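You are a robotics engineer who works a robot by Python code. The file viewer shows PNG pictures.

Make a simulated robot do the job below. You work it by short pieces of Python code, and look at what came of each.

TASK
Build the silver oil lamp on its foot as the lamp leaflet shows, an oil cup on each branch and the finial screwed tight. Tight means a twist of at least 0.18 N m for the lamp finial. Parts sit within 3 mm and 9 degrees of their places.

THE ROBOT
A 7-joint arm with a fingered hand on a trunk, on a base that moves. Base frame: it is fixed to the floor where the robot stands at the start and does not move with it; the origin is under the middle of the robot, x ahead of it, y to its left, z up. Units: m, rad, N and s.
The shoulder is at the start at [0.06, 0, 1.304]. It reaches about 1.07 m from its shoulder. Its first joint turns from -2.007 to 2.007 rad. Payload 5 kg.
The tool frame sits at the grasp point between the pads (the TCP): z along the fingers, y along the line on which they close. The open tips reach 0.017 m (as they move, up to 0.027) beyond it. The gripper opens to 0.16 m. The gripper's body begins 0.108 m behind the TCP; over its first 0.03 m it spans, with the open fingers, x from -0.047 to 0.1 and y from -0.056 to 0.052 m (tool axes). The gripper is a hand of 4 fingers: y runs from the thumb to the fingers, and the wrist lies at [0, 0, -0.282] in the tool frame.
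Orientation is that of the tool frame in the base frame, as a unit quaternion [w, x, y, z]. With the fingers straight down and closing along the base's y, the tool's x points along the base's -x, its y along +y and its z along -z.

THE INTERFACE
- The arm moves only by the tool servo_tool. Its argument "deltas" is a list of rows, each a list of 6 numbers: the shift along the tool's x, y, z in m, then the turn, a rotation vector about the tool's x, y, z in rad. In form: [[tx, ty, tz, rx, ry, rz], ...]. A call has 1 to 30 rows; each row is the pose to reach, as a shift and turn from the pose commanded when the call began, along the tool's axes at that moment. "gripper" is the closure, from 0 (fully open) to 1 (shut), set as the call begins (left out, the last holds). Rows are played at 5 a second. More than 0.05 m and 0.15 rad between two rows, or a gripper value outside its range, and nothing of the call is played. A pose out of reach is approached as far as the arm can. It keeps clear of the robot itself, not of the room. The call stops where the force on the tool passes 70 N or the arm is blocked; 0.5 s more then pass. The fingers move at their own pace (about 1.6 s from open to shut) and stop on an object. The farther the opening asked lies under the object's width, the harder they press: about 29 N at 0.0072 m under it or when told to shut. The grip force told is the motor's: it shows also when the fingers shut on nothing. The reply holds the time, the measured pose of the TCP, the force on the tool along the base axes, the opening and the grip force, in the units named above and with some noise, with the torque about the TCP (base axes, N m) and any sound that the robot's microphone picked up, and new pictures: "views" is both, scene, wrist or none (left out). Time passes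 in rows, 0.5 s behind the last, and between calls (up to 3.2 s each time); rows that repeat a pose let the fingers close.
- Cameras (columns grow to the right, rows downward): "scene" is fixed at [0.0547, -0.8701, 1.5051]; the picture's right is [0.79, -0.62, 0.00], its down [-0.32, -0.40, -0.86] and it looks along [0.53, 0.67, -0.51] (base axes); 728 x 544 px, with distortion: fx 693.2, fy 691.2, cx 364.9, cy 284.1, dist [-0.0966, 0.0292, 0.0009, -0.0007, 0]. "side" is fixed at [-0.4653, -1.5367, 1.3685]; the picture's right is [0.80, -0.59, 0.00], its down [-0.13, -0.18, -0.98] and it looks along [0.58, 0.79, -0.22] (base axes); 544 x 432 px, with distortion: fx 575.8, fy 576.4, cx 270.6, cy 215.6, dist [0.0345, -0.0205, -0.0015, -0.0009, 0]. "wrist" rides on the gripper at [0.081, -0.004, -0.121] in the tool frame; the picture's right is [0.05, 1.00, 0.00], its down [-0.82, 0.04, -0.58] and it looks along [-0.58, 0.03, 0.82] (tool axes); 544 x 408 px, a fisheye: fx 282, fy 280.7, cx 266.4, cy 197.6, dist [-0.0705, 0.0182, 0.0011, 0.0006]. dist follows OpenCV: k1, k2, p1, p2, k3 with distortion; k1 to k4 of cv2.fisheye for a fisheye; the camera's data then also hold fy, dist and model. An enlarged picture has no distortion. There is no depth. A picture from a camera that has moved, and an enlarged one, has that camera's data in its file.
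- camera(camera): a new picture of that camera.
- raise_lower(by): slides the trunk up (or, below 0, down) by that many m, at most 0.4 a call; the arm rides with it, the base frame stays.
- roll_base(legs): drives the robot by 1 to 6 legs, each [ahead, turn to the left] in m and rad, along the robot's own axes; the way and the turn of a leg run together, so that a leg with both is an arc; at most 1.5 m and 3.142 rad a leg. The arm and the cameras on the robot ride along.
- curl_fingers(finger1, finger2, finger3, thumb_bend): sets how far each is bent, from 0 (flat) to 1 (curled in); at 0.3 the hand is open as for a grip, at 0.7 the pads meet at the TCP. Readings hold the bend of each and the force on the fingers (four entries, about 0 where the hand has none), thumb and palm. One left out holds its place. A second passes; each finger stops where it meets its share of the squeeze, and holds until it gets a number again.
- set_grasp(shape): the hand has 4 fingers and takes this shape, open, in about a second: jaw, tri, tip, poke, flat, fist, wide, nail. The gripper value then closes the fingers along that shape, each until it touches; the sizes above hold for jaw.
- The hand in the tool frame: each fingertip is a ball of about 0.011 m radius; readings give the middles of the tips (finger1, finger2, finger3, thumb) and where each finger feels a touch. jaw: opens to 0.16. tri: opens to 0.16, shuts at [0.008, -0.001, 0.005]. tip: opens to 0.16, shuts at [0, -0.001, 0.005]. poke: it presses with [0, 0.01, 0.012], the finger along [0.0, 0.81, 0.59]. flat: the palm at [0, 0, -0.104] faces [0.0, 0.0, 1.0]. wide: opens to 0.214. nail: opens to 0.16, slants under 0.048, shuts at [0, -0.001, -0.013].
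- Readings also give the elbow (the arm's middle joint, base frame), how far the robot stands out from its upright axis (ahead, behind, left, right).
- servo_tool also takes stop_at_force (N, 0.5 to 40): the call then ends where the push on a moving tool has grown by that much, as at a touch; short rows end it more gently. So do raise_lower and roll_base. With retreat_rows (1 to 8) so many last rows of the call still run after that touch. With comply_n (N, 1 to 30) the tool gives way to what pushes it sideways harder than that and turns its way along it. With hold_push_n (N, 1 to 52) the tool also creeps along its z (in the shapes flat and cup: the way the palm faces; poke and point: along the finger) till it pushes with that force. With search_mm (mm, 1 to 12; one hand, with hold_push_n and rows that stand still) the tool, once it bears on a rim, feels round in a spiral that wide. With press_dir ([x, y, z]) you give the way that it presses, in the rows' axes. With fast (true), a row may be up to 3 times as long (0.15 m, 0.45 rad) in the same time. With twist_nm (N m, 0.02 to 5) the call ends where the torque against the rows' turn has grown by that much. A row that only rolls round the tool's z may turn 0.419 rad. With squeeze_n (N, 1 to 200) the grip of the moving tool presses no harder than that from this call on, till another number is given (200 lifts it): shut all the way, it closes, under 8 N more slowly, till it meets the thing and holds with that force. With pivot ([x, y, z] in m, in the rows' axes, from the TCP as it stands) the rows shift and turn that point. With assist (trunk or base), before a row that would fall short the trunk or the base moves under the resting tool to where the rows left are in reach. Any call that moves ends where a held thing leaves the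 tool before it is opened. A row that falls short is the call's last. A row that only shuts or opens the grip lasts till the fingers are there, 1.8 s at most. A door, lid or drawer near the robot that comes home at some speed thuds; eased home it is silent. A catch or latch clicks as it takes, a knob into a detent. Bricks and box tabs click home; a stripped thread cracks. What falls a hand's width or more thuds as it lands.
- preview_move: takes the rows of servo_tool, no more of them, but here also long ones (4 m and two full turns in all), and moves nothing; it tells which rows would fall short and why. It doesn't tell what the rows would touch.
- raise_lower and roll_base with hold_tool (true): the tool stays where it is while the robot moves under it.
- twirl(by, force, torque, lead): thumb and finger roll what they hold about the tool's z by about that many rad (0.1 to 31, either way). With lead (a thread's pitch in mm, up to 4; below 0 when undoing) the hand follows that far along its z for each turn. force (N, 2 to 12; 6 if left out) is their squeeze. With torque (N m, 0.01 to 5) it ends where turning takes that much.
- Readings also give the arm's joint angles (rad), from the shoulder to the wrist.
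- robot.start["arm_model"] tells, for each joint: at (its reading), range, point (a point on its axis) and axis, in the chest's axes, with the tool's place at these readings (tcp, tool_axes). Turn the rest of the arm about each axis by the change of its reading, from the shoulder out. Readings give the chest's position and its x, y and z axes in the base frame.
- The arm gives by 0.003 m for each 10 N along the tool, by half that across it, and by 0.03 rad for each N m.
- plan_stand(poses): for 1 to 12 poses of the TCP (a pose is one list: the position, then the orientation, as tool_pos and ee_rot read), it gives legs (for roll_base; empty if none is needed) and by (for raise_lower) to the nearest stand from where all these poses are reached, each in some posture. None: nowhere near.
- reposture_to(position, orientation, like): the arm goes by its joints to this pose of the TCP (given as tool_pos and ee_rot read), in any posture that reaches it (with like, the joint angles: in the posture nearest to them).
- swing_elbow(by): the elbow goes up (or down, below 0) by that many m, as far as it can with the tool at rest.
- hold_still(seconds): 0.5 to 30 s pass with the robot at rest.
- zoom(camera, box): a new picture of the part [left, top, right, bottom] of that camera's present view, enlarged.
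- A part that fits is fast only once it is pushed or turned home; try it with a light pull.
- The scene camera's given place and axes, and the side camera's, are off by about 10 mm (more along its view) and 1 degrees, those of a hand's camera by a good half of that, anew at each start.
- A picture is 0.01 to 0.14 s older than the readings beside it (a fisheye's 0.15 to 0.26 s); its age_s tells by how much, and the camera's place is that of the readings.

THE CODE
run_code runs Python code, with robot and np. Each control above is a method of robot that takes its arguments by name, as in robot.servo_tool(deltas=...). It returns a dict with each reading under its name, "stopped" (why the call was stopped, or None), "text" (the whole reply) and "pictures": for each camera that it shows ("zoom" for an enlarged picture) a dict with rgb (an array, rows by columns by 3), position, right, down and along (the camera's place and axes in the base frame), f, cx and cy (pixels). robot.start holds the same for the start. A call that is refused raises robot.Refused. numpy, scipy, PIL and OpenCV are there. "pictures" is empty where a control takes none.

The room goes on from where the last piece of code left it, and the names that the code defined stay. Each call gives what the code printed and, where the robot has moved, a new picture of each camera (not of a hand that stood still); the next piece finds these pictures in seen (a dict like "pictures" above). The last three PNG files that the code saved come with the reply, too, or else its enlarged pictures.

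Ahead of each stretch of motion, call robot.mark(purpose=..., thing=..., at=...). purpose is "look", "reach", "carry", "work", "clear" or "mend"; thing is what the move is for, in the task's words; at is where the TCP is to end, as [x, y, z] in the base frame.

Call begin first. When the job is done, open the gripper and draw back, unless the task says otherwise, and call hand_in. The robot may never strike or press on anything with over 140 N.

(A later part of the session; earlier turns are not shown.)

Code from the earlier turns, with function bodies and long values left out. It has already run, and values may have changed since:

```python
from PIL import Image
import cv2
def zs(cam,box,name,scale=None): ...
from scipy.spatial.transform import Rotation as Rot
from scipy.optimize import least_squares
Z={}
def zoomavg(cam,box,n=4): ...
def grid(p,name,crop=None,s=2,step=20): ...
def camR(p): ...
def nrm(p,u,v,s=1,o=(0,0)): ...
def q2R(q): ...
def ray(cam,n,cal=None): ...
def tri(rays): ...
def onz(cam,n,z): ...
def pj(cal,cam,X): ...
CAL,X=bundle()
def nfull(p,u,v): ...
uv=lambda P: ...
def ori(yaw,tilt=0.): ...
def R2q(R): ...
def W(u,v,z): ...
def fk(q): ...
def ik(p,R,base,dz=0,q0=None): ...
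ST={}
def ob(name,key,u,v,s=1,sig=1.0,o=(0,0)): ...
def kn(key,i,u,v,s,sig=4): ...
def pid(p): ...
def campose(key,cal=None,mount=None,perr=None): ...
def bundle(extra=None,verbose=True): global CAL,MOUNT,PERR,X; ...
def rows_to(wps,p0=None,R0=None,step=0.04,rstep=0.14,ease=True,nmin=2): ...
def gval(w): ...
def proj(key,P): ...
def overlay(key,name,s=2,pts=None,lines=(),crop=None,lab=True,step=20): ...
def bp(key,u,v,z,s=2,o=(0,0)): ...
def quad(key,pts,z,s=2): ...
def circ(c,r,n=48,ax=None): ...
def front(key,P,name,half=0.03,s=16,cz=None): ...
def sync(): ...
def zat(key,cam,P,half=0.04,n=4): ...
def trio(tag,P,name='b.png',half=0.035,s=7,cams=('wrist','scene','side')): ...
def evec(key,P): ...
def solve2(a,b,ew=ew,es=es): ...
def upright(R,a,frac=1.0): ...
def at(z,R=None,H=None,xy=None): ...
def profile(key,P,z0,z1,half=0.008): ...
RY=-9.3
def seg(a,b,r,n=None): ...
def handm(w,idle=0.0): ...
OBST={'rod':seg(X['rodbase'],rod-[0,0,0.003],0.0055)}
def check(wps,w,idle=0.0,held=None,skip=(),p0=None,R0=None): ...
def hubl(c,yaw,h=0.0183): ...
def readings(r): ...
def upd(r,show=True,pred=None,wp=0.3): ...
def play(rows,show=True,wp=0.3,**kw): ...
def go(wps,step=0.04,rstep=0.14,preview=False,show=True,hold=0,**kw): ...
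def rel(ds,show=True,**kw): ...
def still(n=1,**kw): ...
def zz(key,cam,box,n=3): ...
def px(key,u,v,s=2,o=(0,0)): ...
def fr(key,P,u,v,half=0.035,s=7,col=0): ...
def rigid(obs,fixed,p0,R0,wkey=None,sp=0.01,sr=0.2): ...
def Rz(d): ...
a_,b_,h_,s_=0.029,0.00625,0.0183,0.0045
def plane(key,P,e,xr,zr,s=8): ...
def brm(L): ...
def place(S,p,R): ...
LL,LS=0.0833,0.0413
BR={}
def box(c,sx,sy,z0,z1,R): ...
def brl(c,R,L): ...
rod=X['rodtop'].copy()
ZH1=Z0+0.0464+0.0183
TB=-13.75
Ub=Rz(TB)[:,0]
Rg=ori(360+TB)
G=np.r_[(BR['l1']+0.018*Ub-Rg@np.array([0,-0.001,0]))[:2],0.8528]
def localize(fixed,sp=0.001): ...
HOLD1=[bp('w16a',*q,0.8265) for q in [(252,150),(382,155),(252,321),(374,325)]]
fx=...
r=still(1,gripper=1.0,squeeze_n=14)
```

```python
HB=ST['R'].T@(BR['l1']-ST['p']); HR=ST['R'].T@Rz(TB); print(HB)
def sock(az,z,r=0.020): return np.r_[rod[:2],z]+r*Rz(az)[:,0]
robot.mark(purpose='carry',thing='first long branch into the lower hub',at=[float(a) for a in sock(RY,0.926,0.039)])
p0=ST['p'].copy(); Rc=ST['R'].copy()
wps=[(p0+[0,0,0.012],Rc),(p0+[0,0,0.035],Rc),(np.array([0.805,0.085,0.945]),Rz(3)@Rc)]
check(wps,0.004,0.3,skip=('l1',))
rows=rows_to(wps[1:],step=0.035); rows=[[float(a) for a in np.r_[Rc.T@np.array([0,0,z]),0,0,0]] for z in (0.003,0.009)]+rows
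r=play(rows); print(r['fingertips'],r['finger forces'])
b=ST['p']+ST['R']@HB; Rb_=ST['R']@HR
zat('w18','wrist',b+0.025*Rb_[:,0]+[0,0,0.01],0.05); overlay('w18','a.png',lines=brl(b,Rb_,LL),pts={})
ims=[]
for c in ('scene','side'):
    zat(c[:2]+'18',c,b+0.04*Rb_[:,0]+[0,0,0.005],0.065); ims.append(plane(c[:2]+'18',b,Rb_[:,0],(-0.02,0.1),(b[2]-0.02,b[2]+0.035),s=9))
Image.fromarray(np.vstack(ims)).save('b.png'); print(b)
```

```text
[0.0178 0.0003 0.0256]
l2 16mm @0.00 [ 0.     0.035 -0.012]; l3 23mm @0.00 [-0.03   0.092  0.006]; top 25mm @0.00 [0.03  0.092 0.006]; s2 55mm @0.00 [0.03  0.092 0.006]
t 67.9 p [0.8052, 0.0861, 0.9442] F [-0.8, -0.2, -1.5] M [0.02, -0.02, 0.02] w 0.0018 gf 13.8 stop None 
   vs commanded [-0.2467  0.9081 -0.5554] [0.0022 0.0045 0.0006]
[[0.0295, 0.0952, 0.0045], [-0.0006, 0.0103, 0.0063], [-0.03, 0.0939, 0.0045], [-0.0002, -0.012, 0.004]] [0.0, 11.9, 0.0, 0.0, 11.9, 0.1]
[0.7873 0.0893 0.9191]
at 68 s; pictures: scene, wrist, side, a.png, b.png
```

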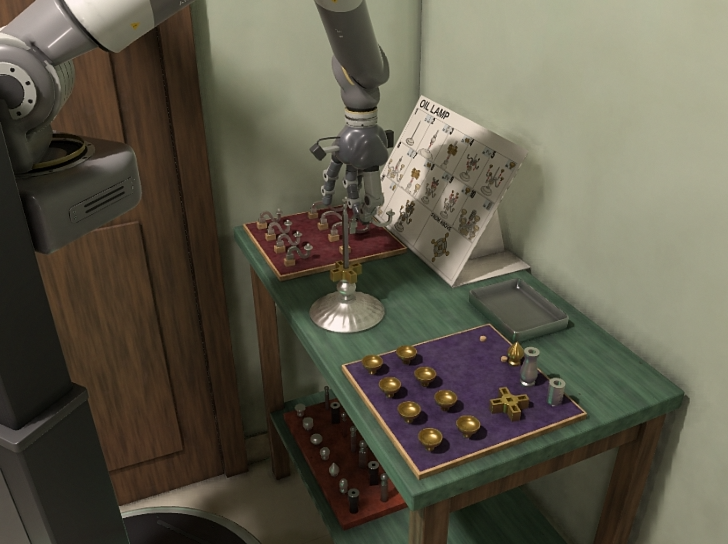

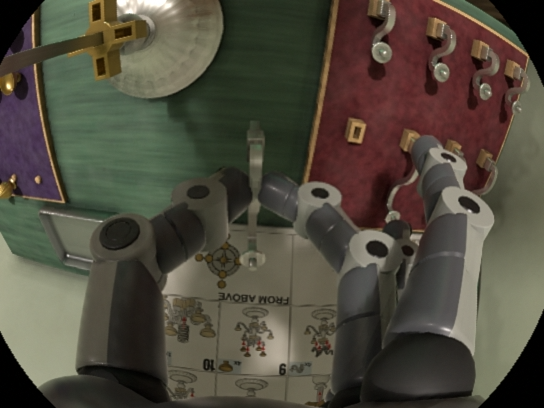

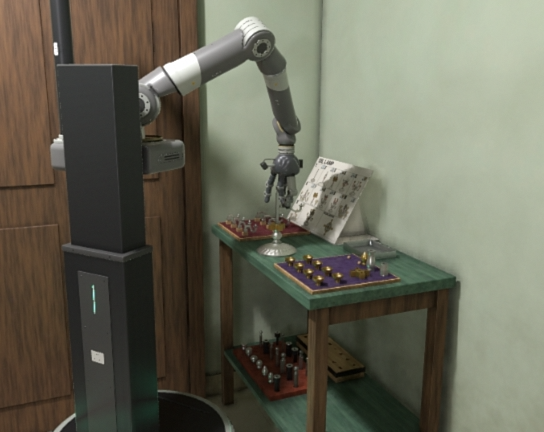

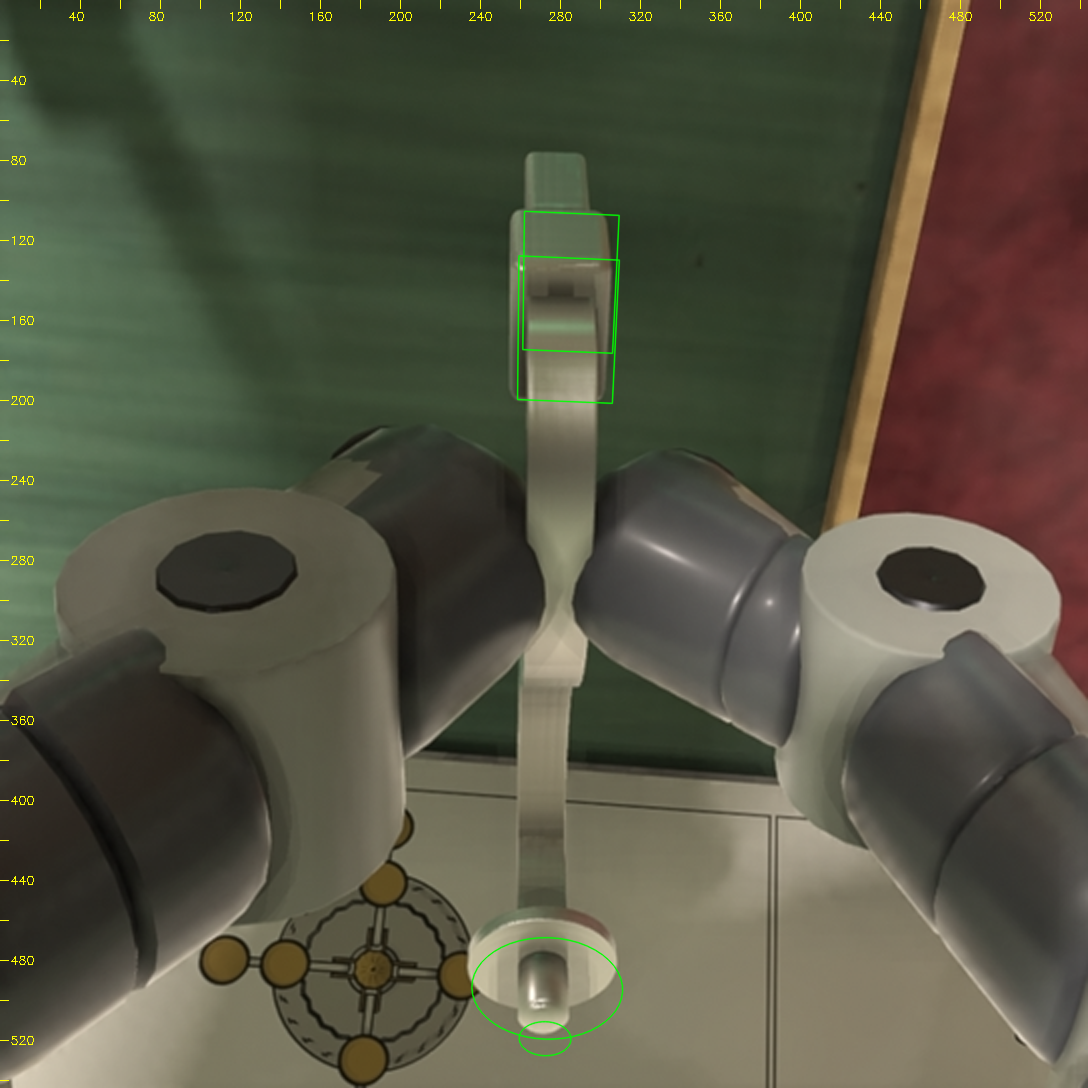

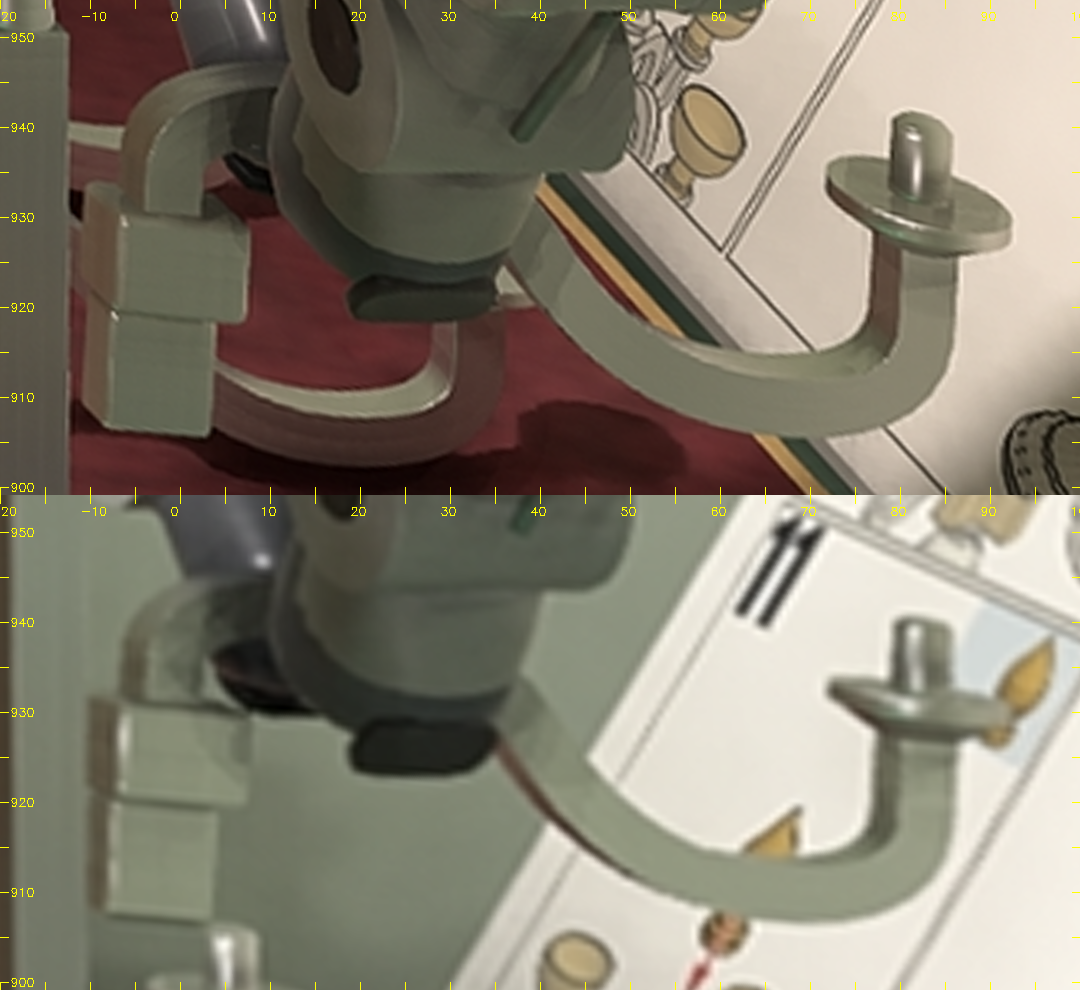

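```python
def pl(key,P,e,xr,zr,u,v,s=9,row=0):
    H=int((zr[1]-zr[0])*1000*s); G=np.r_[P[:2],0]+e*(xr[0]+(u+0.5)/s/1000)+np.array([0,0,1.])*(zr[1]-(v-row*H+0.5)/s/1000)
    C,R=campose(key); x=(G-C)@R; return x[:2]/x[2]
def bpts(m):
    tl,tw,td,xb,xf,bw,bh,L,zd,zp=m; D={}
    for nx,sx in (('b',-1),('f',1)):
        for ny,sy in (('r',-1),('l',1)):
            D['t0'+nx+ny]=(sx*tl,sy*tw,-td); D['t1'+nx+ny]=(sx*tl,sy*tw,0)
            D['k0'+nx+ny]=(xb if sx<0 else xf,sy*bw,0); D['k1'+nx+ny]=(xb if sx<0 else xf,sy*bw,bh)
        D['k1'+nx]=(xb if sx<0 else xf,0,bh); D['t0'+nx]=(sx*tl,0,-td); D['k0'+nx]=(xb if sx<0 else xf,0,0)
    D['pin']=(L,0,zp); D['disc']=(L,0,zd); return {k:np.array(v,float) for k,v in D.items()}
e=Rb_[:,0]; a1=('sc18',b,e,(-0.02,0.1),(b[2]-0.02,b[2]+0.035)); a2=('si18',)+a1[1:]
pk=[(n,'sc18',pl(*a1,*q),0.0002) for n,q in dict(t0br=(108,430),t0fr=(211,437),t0bl=(84,404),t1fr=(216,322),k0fr=(247,322),k1fr=(251,221),k1br=(120,211),k1bl=(85,183),pin=(921,121),disc=(920,201)).items()]
pk+=[(n,'si18',pl(*a2,*q,row=1),0.0003) for n,q in dict(t0br=(107,915),t0fr=(212,921),k0fr=(248,806),k1fr=(252,708),k1br=(122,703),pin=(923,622),disc=(921,698)).items()]
pk+=[(n,'w18',px('w18',*q),0.00015) for n,q in dict(t0br=(525,152),t0bl=(587,153),k0b=(558,211),k1b=(560,262),k1fr=(510,400),k1fl=(607,402),pin=(543,1015),disc=(543,963)).items()]
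m0=np.array([5.75,3,12.5,-5.9,8.3,4.5,10.5,84.7,18,25])/1000
def f(x):
    D=bpts(m0+x[12:]); R=Rot.from_rotvec(x[3:6]).as_matrix()@Rb_; p=b+x[:3]; r=[x[6:9]/0.001,x[9:12]/0.002,x[12:]/0.003]
    for n,key,nn,sg in pk:
        C,Rc=campose(key)
        if key[0]=='w': Dm=Rot.from_rotvec(x[9:12]).as_matrix(); C=ST['p']+Dm@(C-ST['p'])+x[6:9]; Rc=Dm@Rc
        xc=(p+R@D[n]-C)@Rc; r.append((xc[:2]/xc[2]-nn)*xc[2]/sg)
    return np.concatenate(r)
s=least_squares(f,np.zeros(22),x_scale=0.001); x=s.x
ML=m0+x[12:]; print(s.cost,ML*1000); print('tool corr',x[6:9]*1000,x[9:12]); print(np.linalg.norm(s.fun[16:].reshape(-1,2),axis=1).round(1))
po=b+x[:3]; Ro=Rot.from_rotvec(x[3:6]).as_matrix()@Rb_; print(po,Rot.from_matrix(Ro).as_euler('xyz',degrees=True))
tp=ST['p']+x[6:9]; tR=Rot.from_rotvec(x[9:12]).as_matrix()@ST['R']; HB=tR.T@(po-tp); HR=tR.T@Ro; print(HB)
zz('w18h','wrist',[70,0,170,95]); overlay('w18h','a.png',lines=hubl(np.r_[rod[:2],ZH1],RY),pts={})
```

```text
20.032999807586304 [ 5.6894  3.0952 12.7722 -5.3888  8.7877  4.3845 11.0374 85.3102 14.9969 23.1494]
tool corr [-0.4021  1.3563  0.2146] [-0.0004 -0.     -0.0001]
[0.7 0.6 1.2 2.2 1.3 0.7 2.6 2.2 1.6 0.8 0.8 0.1 0.7 0.5 0.7 0.4 0.8 0.3 0.5 1.  1.3 0.7 1.6 1.4 1.2]
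[0.784  0.09   0.9205] [ -3.1675   2.8816 -10.9393]
[ 0.0205 -0.0009  0.0243]
at 68 s; pictures: a.png
```

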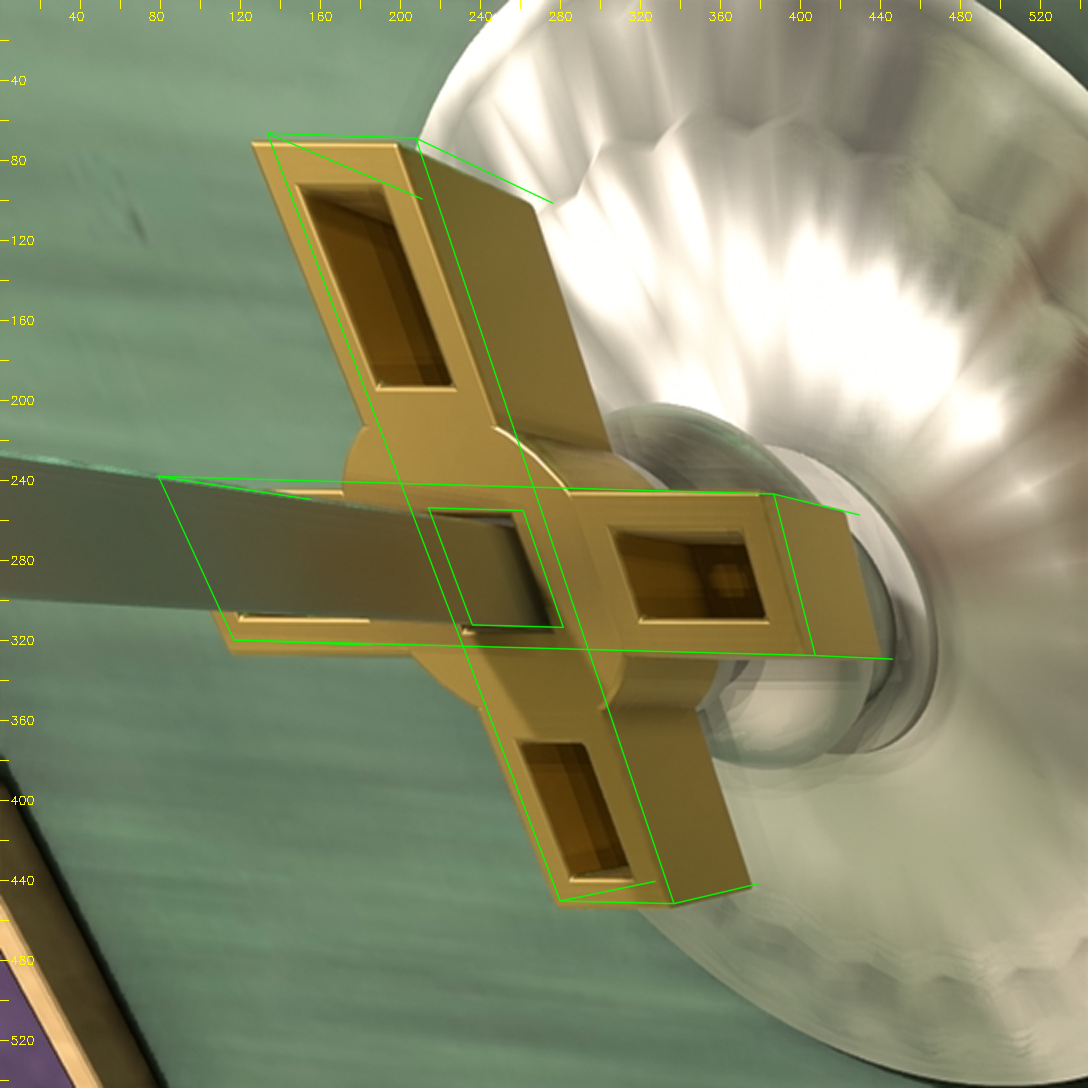

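```python
hp=[((-a_,-b_,h_),(251,143)),((-a_,b_,h_),(398,143)),((a_,-b_,h_),(558,907)),((a_,b_,h_),(675,906)),((-b_,a_,h_),(760,492)),((b_,a_,h_),(803,657)),((b_,-a_,h_),(231,654))]
Pq=np.array([bp('w18h',*q,ZH1) for m,q in hp]); M=np.array([m for m,q in hp])
A_=M[:,:2]-M[:,:2].mean(0); B_=Pq[:,:2]-Pq[:,:2].mean(0); ang=np.degrees(np.arctan2((A_[:,0]*B_[:,1]-A_[:,1]*B_[:,0]).sum(),(A_*B_).sum())); print('hub yaw',ang,'centre',Pq.mean(0)-Rz(ang)@np.r_[M[:,:2].mean(0),0]-rod)
HY=(ang+RY)/2
HR=HR@Rot.from_euler('y',0.8,degrees=True).as_matrix()
ML=np.array([5.7,3.05,12.7,-5.5,8.7,4.45,11,85.2,16.3,24.4])/1000
def bat(az,z,r=0.020,d=(0,0,0)):
    R=Rz(az)@HR.T; return (sock(az,z,r)+np.array(d)-R@HB,R)
hov=bat(HY,ZH1+0.0127+0.004)
wps=[bat(HY,ZH1+0.03,0.04,(0,0.02,0)),bat(HY,ZH1+0.024,0.022),hov]
held=place(brm(LL),HB,HR)
check(wps,0.004,0.3,held=held,skip=('l1',)); check([bat(HY,ZH1)],0.004,0.3,skip=('l1',),p0=hov[0],R0=hov[1])
r=go(wps,step=0.025,hold=1)
def brl2(p,R,m):
    D=bpts(m); Wp=lambda *n:np.array([p+R@D[k] for k in n])
    return [Wp('t0br','t0fr','t0fl','t0bl','t0br'),Wp('k1br','k1fr','k1fl','k1bl','k1br'),Wp('t0br','t1br'),Wp('t0fr','t1fr'),Wp('t0bl','t1bl'),Wp('t0fl','t1fl'),circ(p+R@D['disc'],0.009,ax=R),circ(p+R@D['pin'],0.002,ax=R)]
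def slotl(az,z): return box(sock(az,z),0.0065,0.0036,0,0,Rz(az))[:1]
def bview(tag,az,zh,m):
    b=ST['p']+ST['R']@HB; Rb_=ST['R']@HR; L=brl2(b,Rb_,m)+hubl(np.r_[rod[:2],zh],HY)[::5]+slotl(az,zh)
    print('tenon tip vs socket (radial, tangential, z) mm',Rz(az).T@(b+Rb_@np.array([0,0,-m[2]])-sock(az,zh))*1000)
    zat('w'+tag,'wrist',b+0.015*Rb_[:,0],0.055); overlay('w'+tag,'a.png',lines=L,pts={})
    zat('sc'+tag,'scene',b+0.025*Rb_[:,0],0.06); overlay('sc'+tag,'b.png',lines=L,pts={},s=2,crop=[100,100,644,443])
    zat('si'+tag,'side',b+0.025*Rb_[:,0],0.06); overlay('si'+tag,'c.png',lines=L,pts={},s=3,crop=[90,100,454,335])
bview('19',HY,ZH1,ML)
```

```text
hub yaw -8.022857979789535 centre [ 0.0004 -0.0011 -0.126 ]
rod 6mm @0.95 [ 0.023 -0.001  0.019]; hub1 14mm @0.95 [ 0.023 -0.001  0.019]; s1 85mm @0.00 [0.03  0.092 0.006]; top 93mm @0.95 [-0.046 -0.001  0.034]
rod 2mm @0.67 [ 0.022  0.007 -0.129]; hub1 14mm @0.67 [ 0.    -0.013  0.004]; top 94mm @0.67 [ 0.    -0.013  0.004]; s1 118mm @0.67 [0.03  0.092 0.006]
t 69.8 p [0.7383, -0.0056, 0.9431] F [0.0, -1.0, -0.1] M [0.0, 0.03, 0.02] w 0.0018 gf 13.7 stop None 
   vs commanded [0.2993 1.373  1.7292] [-0.0002  0.001  -0.0014]
   q [1.203, 0.878, 0.691, 2.0, -1.138, 0.644, -0.991]
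tenon tip vs socket (radial, tangential, z) mm [0.0278 0.9952 5.2278]
at 70 s; pictures: scene, wrist, side, a.png, b.png, c.png
```

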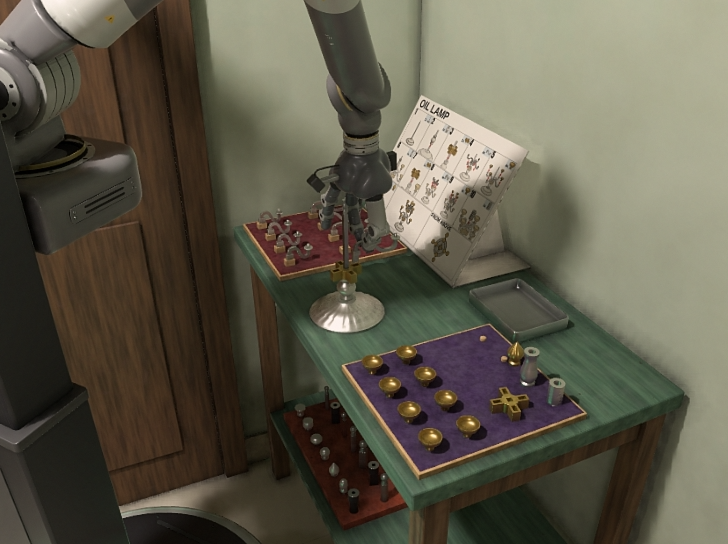

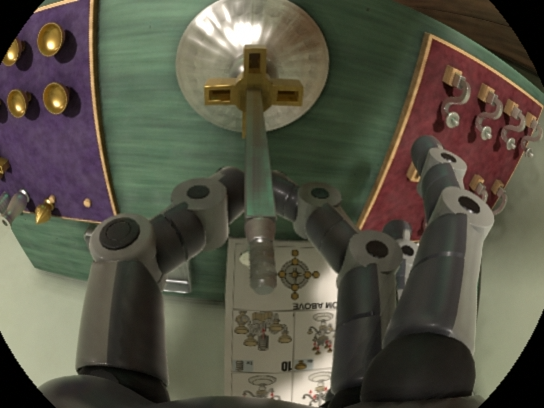

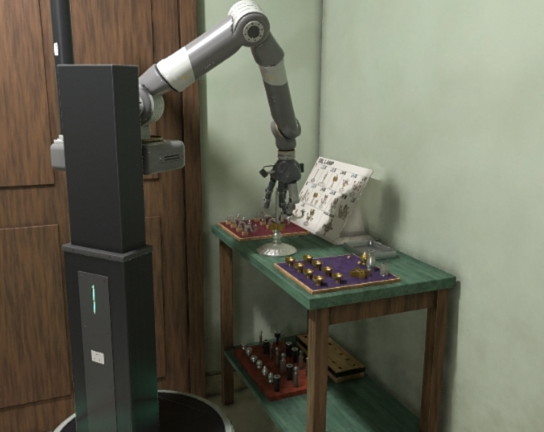

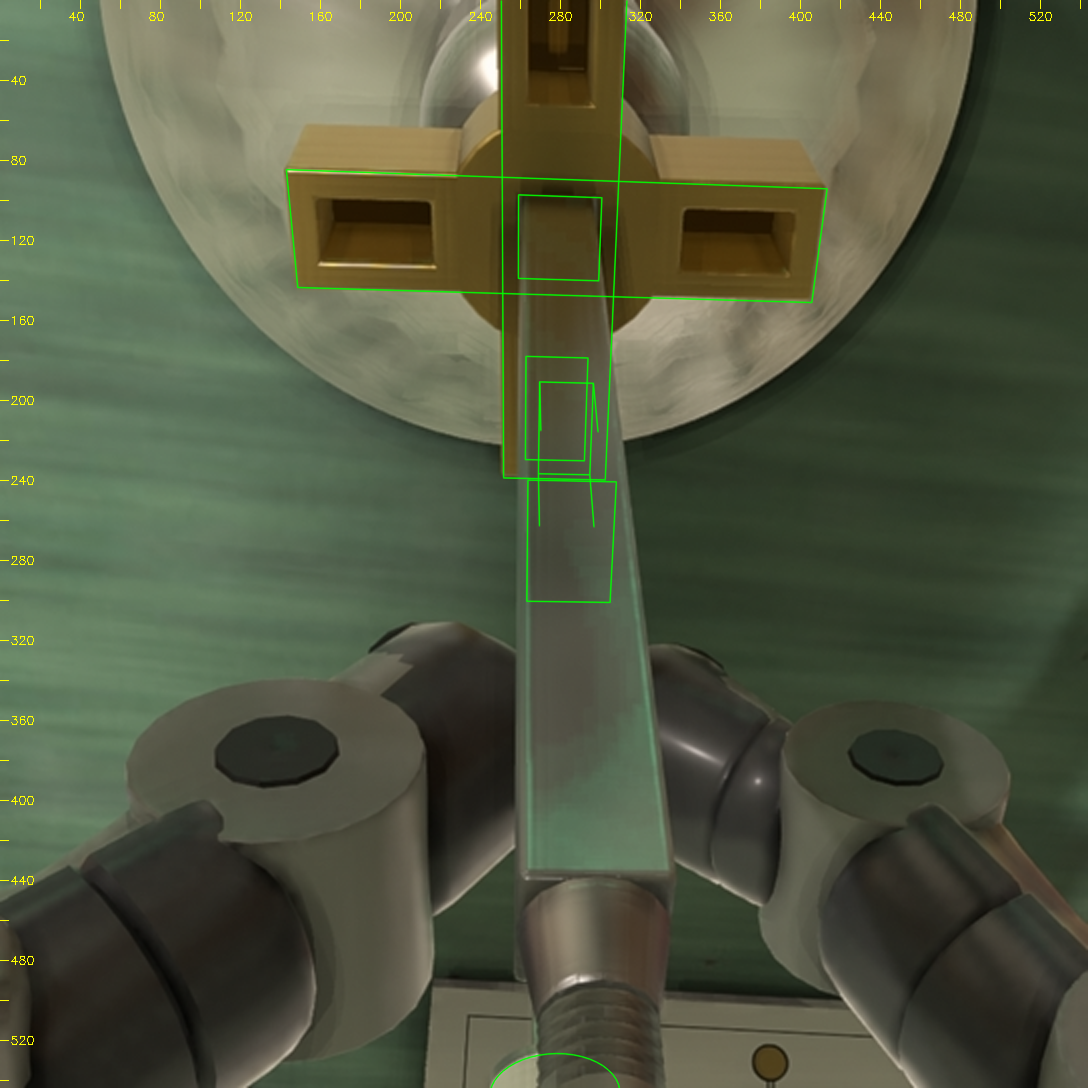

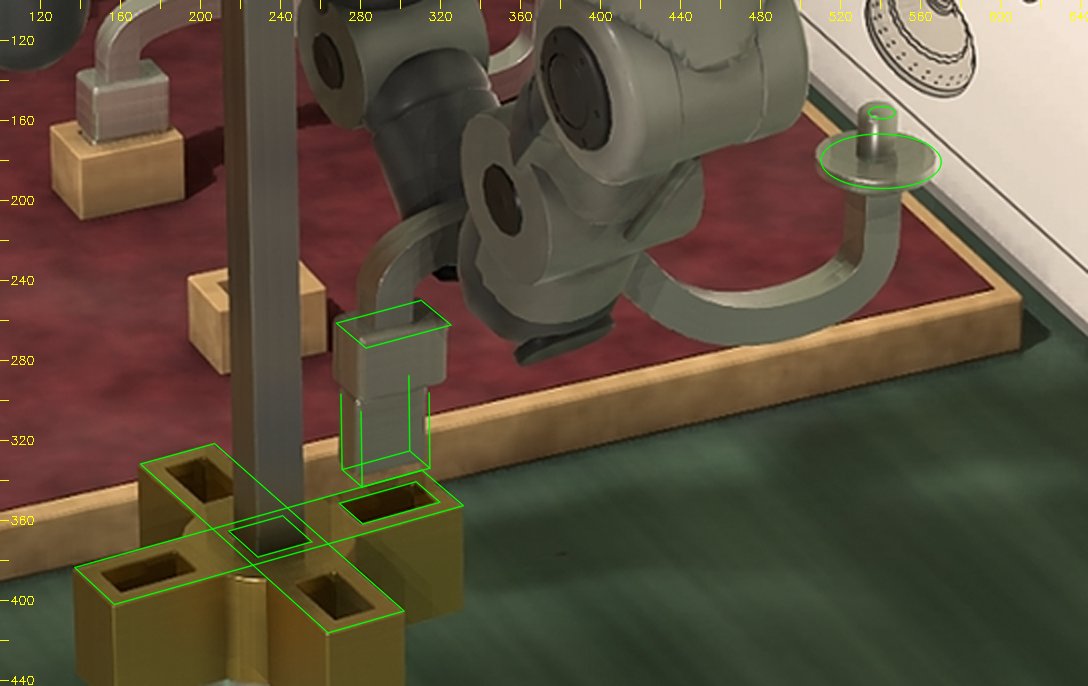

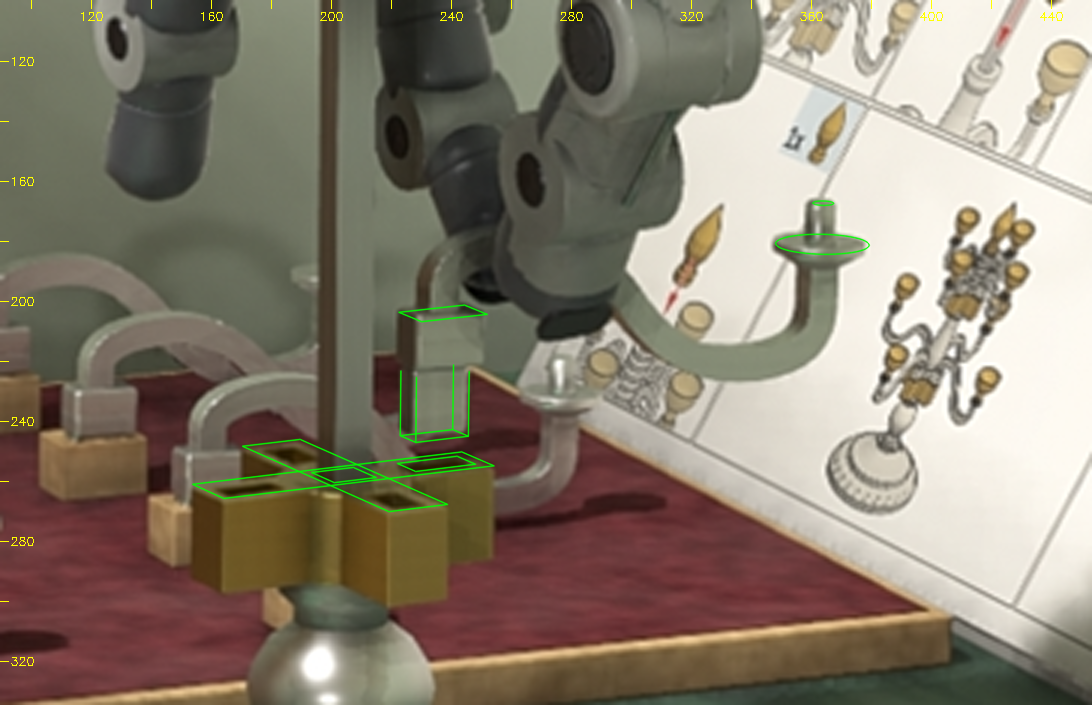

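```python
c=Rz(HY)@np.array([0.0004,-0.001,0])
r=rel([c+[0,0,-z] for z in (0.001,0.003,0.005,0.007,0.010,0.014,0.017,0.0195)],stop_at_force=3)
print(r['fingertips'],r['finger forces'])
bview('20',HY,ZH1,ML)
```

```text
t 72.0 p [0.7382, -0.0087, 0.9277] F [0.2, 0.4, 0.5] M [0.01, 0.07, -0.01] w 0.002 gf 13.9 stop stopped in row 8: the force on the tool changed by as much as was asked; the commanded pose now lies on the row's line, as far along as the tool got 
[[0.0295, 0.0952, 0.0045], [-0.0006, 0.0103, 0.0063], [-0.03, 0.0939, 0.0045], [-0.0002, -0.012, 0.004]] [0.0, 12.6, 0.0, 0.0, 12.4, 0.1]
tenon tip vs socket (radial, tangential, z) mm [ 0.6614 -0.9803 -9.7634]
at 72 s; pictures: scene, wrist, side, a.png, b.png, c.png
```

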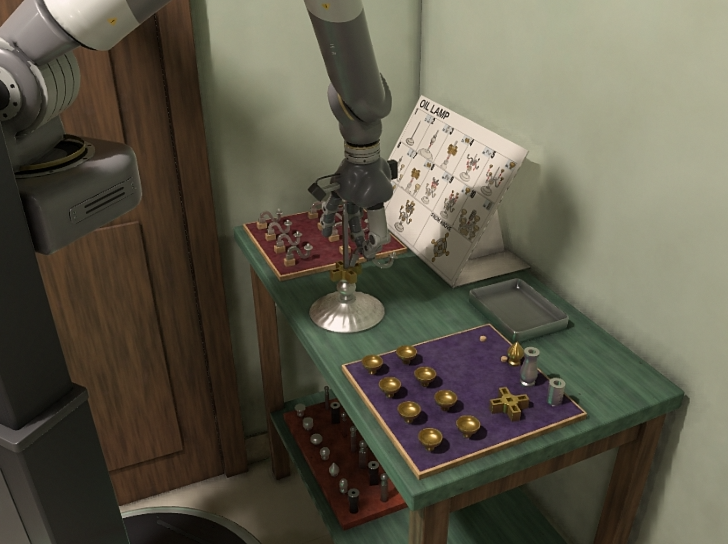

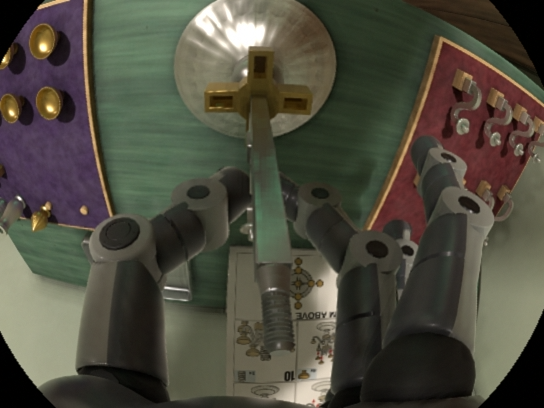

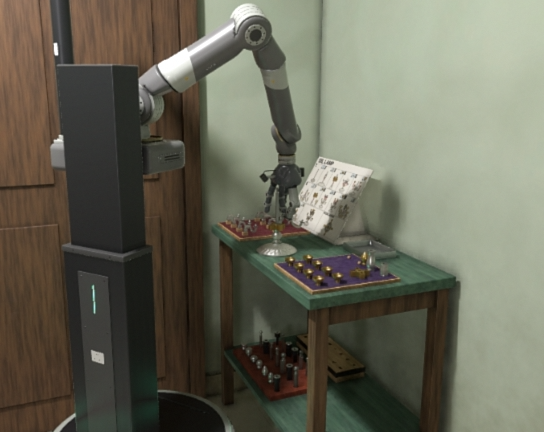

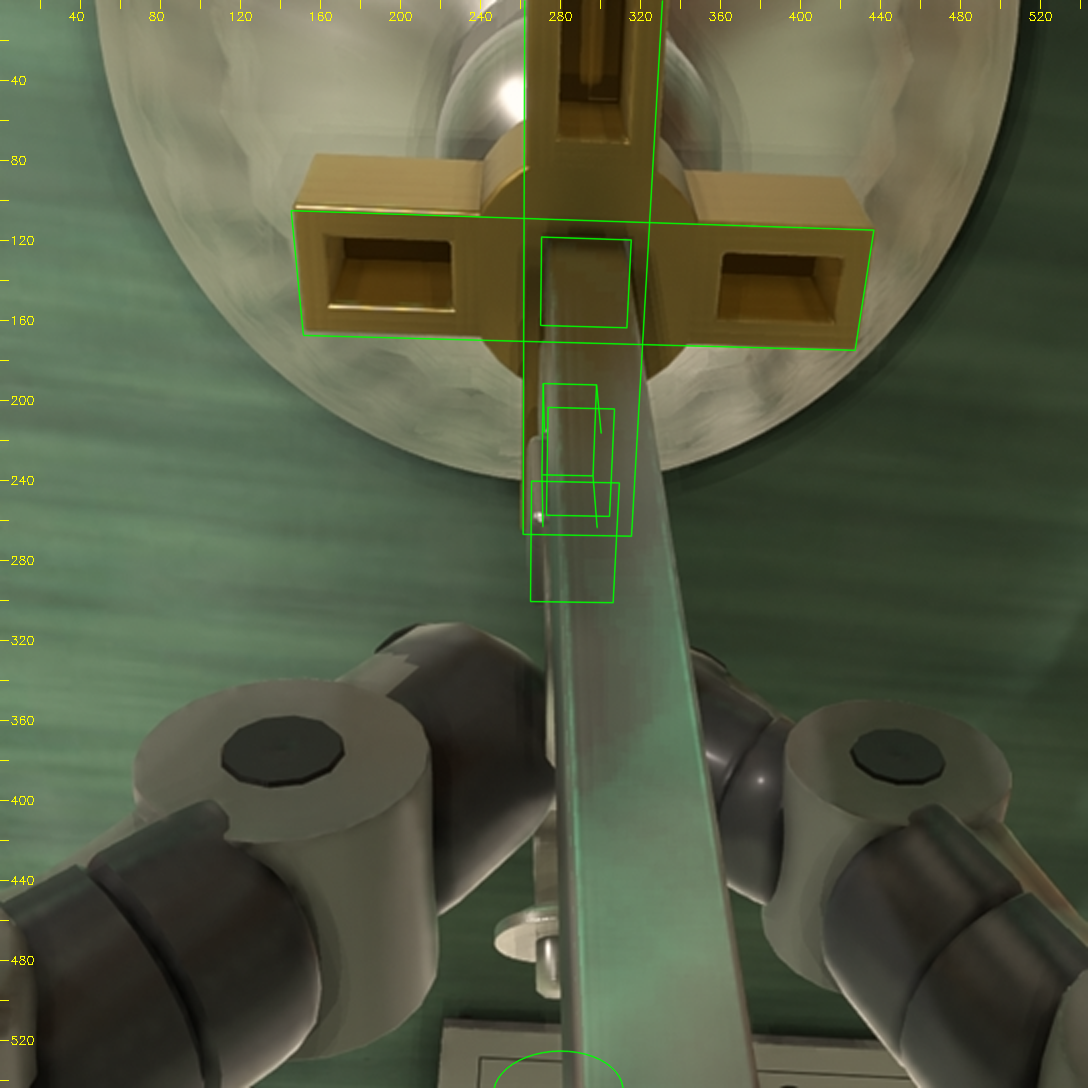

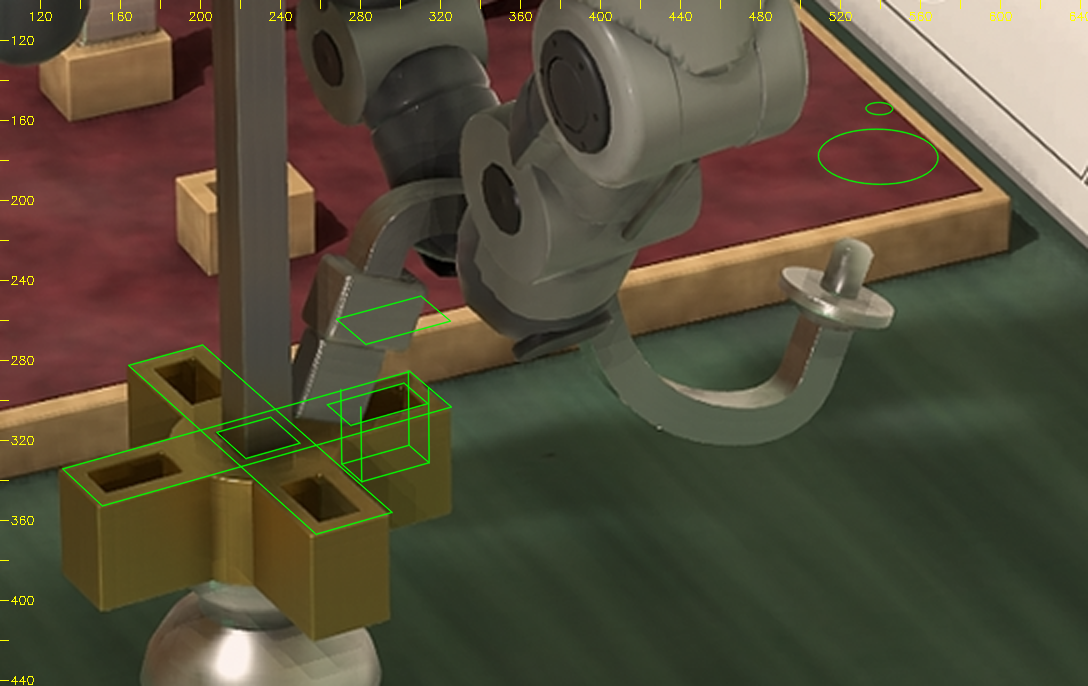

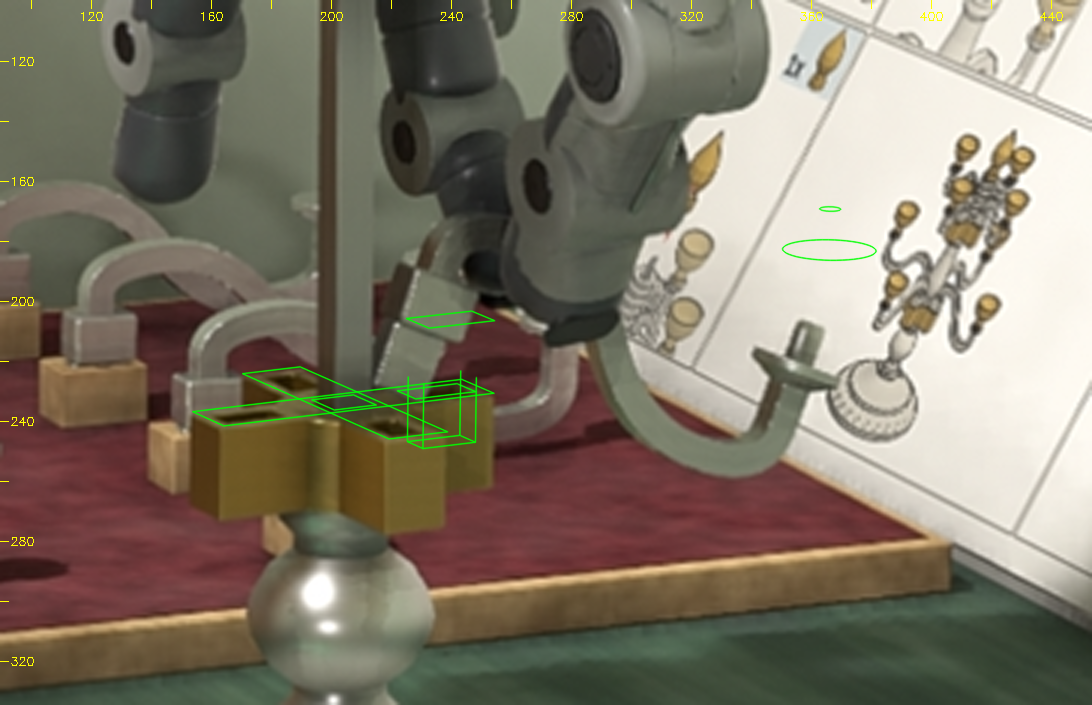

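```python
print(px('w10',547,590),px('w10b',555,581))
Ra=Rz(HY); print('TCP radial',Ra.T@(ST['p']-rod))
robot.mark(purpose='mend',thing='first long branch, level it in the pinch',at=[float(a) for a in sock(HY,0.944,0.03)])
path=[(0,0.0005,0.004),(-0.001,0.0008,0.009),(-0.003,0.0008,0.014),(-0.006,0.0008,0.016),(-0.008,0.0008,0.017),(-0.010,0.0008,0.017)]
r=rel([Ra@np.array(d) for d in path],stop_at_force=4); print('TCP radial',Ra.T@(ST['p']-rod))
def sideview(tag,az,zh,name='a.png',cams=('scene','side'),xr=(-0.012,0.115),s=8):
    ims=[]; c=np.r_[rod[:2],zh]; e=Rz(az)[:,0]
    for cam in cams:
        zat(cam[:2]+tag,cam,c+e*(xr[0]+xr[1])/2+[0,0,0.018],0.065); ims.append(plane(cam[:2]+tag,c,e,xr,(zh-0.012,zh+0.048),s=s))
    Image.fromarray(np.vstack(ims)).save(name)
sideview('21',HY,ZH1)
```

```text
[-0.0474 -0.1361] [-0.0466 -0.1387]
TCP radial [ 0.0398 -0.0014 -0.0976]
t 73.7 p [0.7301, -0.0067, 0.9445] F [1.2, 0.1, -0.9] M [0.01, -0.08, 0.0] w 0.002 gf 14.0 stop None 
   vs commanded [ 0.4456 -0.3676 -0.511 ] [-0.0004 -0.0026  0.0011]
TCP radial [ 0.03   -0.0008 -0.0808]
at 74 s; pictures: scene, wrist, side, a.png
```

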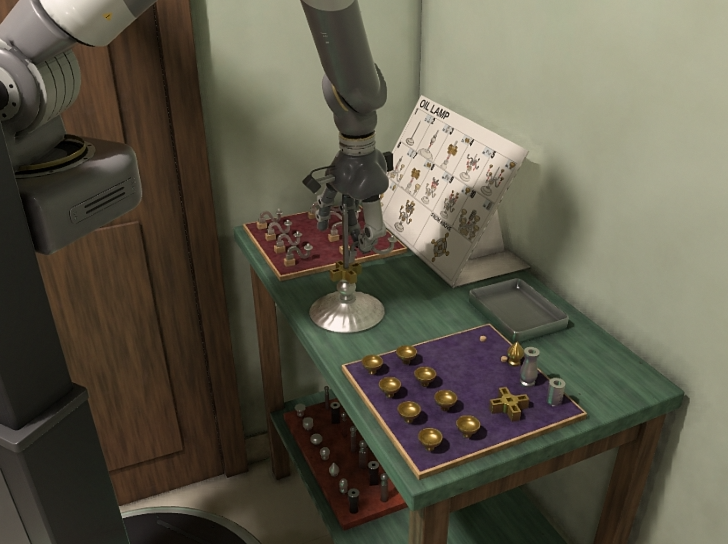

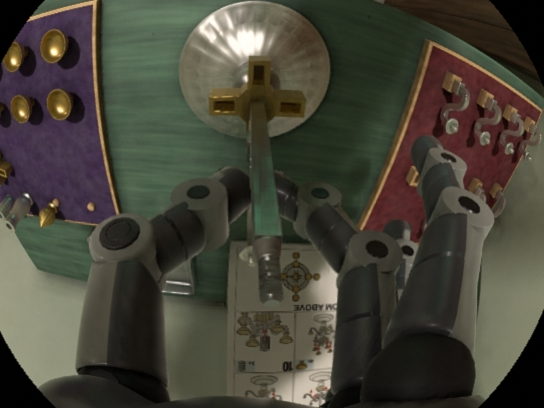

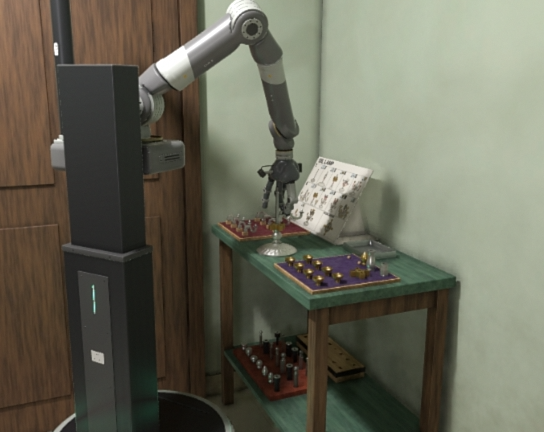

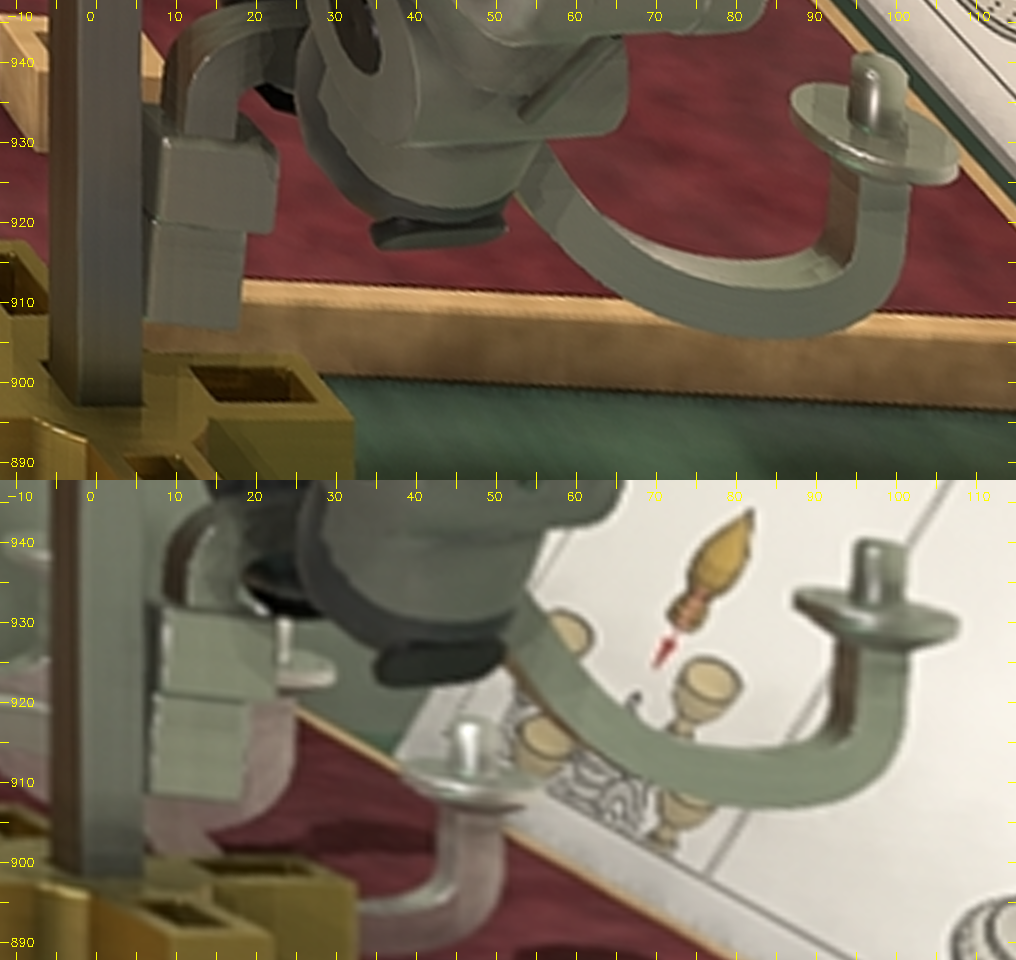

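```python
r=rel([Ra@np.array(d) for d in [(-0.001,0,0),(-0.002,0,0)]],stop_at_force=4)
r=rel([Ra@np.array(d) for d in [(0.003,0.0003,0),(0.008,0.0005,-0.001),(0.0115,0.0006,-0.002),(0.0115,0.0006,-0.004),(0.0115,0.0006,-0.005),(0.0115,0.0006,-0.005)]],gripper=1.0,squeeze_n=22)
print('TCP radial',Ra.T@(ST['p']-rod),r['fingertips'],r['finger forces'])
def samp(p,q,im):
    return cv2.remap(im,q[...,0].astype(np.float32),q[...,1].astype(np.float32),cv2.INTER_LINEAR,borderValue=0)
def hubedges(c,yaw):
    E=[]
    for k in range(4):
        R=Rz(yaw+90*k); a,b=0.029,0.00625
        for p,q in [((0.012,b),(a-0.001,b)),((0.012,-b),(a-0.001,-b)),((a,-b+0.001),(a,b-0.001)),((0.0145,0.0035),(0.0255,0.0035)),((0.0145,-0.0035),(0.0255,-0.0035)),((0.0137,-0.0027),(0.0137,0.0027)),((0.0263,-0.0027),(0.0263,0.0027))]:
            E.append((c+R@np.r_[p,0],c+R@np.r_[q,0]))
    return E
def esamples(E,ds=0.001):
    P=[];T=[]
    for a,b in E:
        n=max(2,int(np.linalg.norm(b-a)/ds)); P+=list(np.linspace(a,b,n)); T+=[(b-a)/np.linalg.norm(b-a)]*n
    return np.array(P),np.array(T)
def csamples(c,r,n=60,R=np.eye(3),arc=(0,360)):
    a=np.radians(np.linspace(arc[0],arc[1],n,endpoint=False)); return c+np.c_[r*np.cos(a),r*np.sin(a),0*a]@R.T,np.c_[-np.sin(a),np.cos(a),0*a]@R.T
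def occluders():
    H=handm(max(0,ST['r']['grip_width']),ST['r']['bend'][0]); H=H[H[:,2]>-0.11]
    return np.vstack([place(H,ST['p'],ST['R']),OBST['rod']+[0,0,0,0.0005]])
def visible(key,P,O):
    C,_=campose(key); d=P-C; L=np.linalg.norm(d,axis=1); d=d/L[:,None]; t=d@(O[:,:3]-C).T; dist=np.sqrt(np.maximum(((O[:,:3]-C)**2).sum(1)[None]-t**2,0))
    q,_=proj(key,P); h,w=Z[key]['rgb'].shape[:2]
    return ~((dist<O[:,3])&(t>0)&(t<L[:,None]-0.002)).any(1)&(q[:,0]>12)&(q[:,0]<w-12)&(q[:,1]>12)&(q[:,1]<h-12)
def gradim(key,sig):
    im=cv2.GaussianBlur(np.sqrt(Z[key]['rgb'].astype(np.float32)),(0,0),sig); return cv2.Sobel(im,cv2.CV_32F,1,0),cv2.Sobel(im,cv2.CV_32F,0,1)
def escore(key,G,P,T):
    q,_=proj(key,P); q2,_=proj(key,P+T*1e-4); t=q2-q; t/=np.linalg.norm(t,axis=-1,keepdims=True)
    q=q.reshape(-1,q.shape[-2],2); t=t.reshape(q.shape)
    g=np.linalg.norm(samp(None,q,G[0])*t[...,1:]-samp(None,q,G[1])*t[...,:1],axis=-1); return np.sqrt(g).mean(-1)
from scipy.optimize import minimize
def efit(key,P,T,c,rng=0.002,yaw=False,dz=False,O=None):
    """shift (and turn about z at c) that lays the model edges on the picture's edges"""
    v=visible(key,P,occluders() if O is None else O); P=P[v];T=T[v]
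    mm=Z[key]['f']*0.001/np.linalg.norm(c-campose(key)[0]); G=gradim(key,max(0.8,0.25*mm))
    g=np.arange(-rng,rng+1e-6,0.0002); D=np.array([[a,b,0] for a in g for b in g])
    sc=escore(key,G,P[None]+D[:,None],T[None]); d=D[sc.argmax()]
    def f(x):
        R=Rz(x[3]*2 if yaw else 0); return -escore(key,G,((P-c)@R.T+c+np.r_[x[:2],x[2] if dz else 0]/1000)[None],(T@R.T)[None])[0]+0.002*x[2]**2+0.002*x[3]**2
    x0=np.r_[d*1000,0]; s=minimize(f,x0,method='Nelder-Mead',options=dict(initial_simplex=np.vstack([x0,x0+0.3*np.eye(4)]),xatol=0.01,fatol=1e-5))
    x=s.x; return np.r_[x[:2],x[2] if dz else 0]/1000,(x[3]*2 if yaw else 0),(-s.fun/np.median(sc),v.sum())
hc=np.r_[rod[:2],ZH1]
zat('w22','wrist',hc,0.04); d,dy,qq=efit('w22',*esamples(hubedges(hc,HY)),hc,yaw=True); print('hub seen at',Ra.T@d*1000,dy,qq)
d,dy,qq=efit('w22',*esamples(hubedges(hc,HY)),hc,yaw=True,dz=True); print('hub seen at',Ra.T@d*1000,dy,qq)
sideview('22',HY,ZH1)
zat('w22b','wrist',sock(HY,0.92,0.06),0.045); overlay('w22b','b.png',s=2,pts={},lines=brl2(ST['p']+ST['R']@HB,ST['R']@HR,ML)+slotl(HY,ZH1),crop=[180,0,380,544])
```

```text
t 74.4 p [0.7285, -0.0073, 0.9451] F [3.3, -0.2, -0.4] M [0.02, -0.04, -0.04] w 0.002 gf 14.2 stop None 
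   vs commanded [ 1.5577 -0.8146  0.2386] [ 0.0003 -0.0025 -0.0014]
t 75.7 p [0.739, -0.0072, 0.9392] F [1.2, -1.0, -1.0] M [-0.01, 0.03, -0.02] w 0.0023 gf 21.8 stop None 
   vs commanded [-0.9977  0.5662 -0.2698] [-0.0005  0.004   0.0013]
TCP radial [ 0.0398 -0.0003 -0.0858] [[0.0295, 0.0952, 0.0045], [0.0001, 0.0111, 0.0061], [-0.03, 0.0939, 0.0045], [-0.0002, -0.012, 0.004]] [0.0, 19.3, 0.1, 0.0, 19.3, 0.0]
hub seen at [0.579  0.3344 0.    ] -0.08751584576734062 (np.float64(2.512857265651197), np.int64(214))
hub seen at [ 0.7183  0.3465 -0.4574] -0.09222506877638995 (np.float64(2.5255551172620168), np.int64(214))
at 76 s; pictures: scene, wrist, side, a.png, b.png
```

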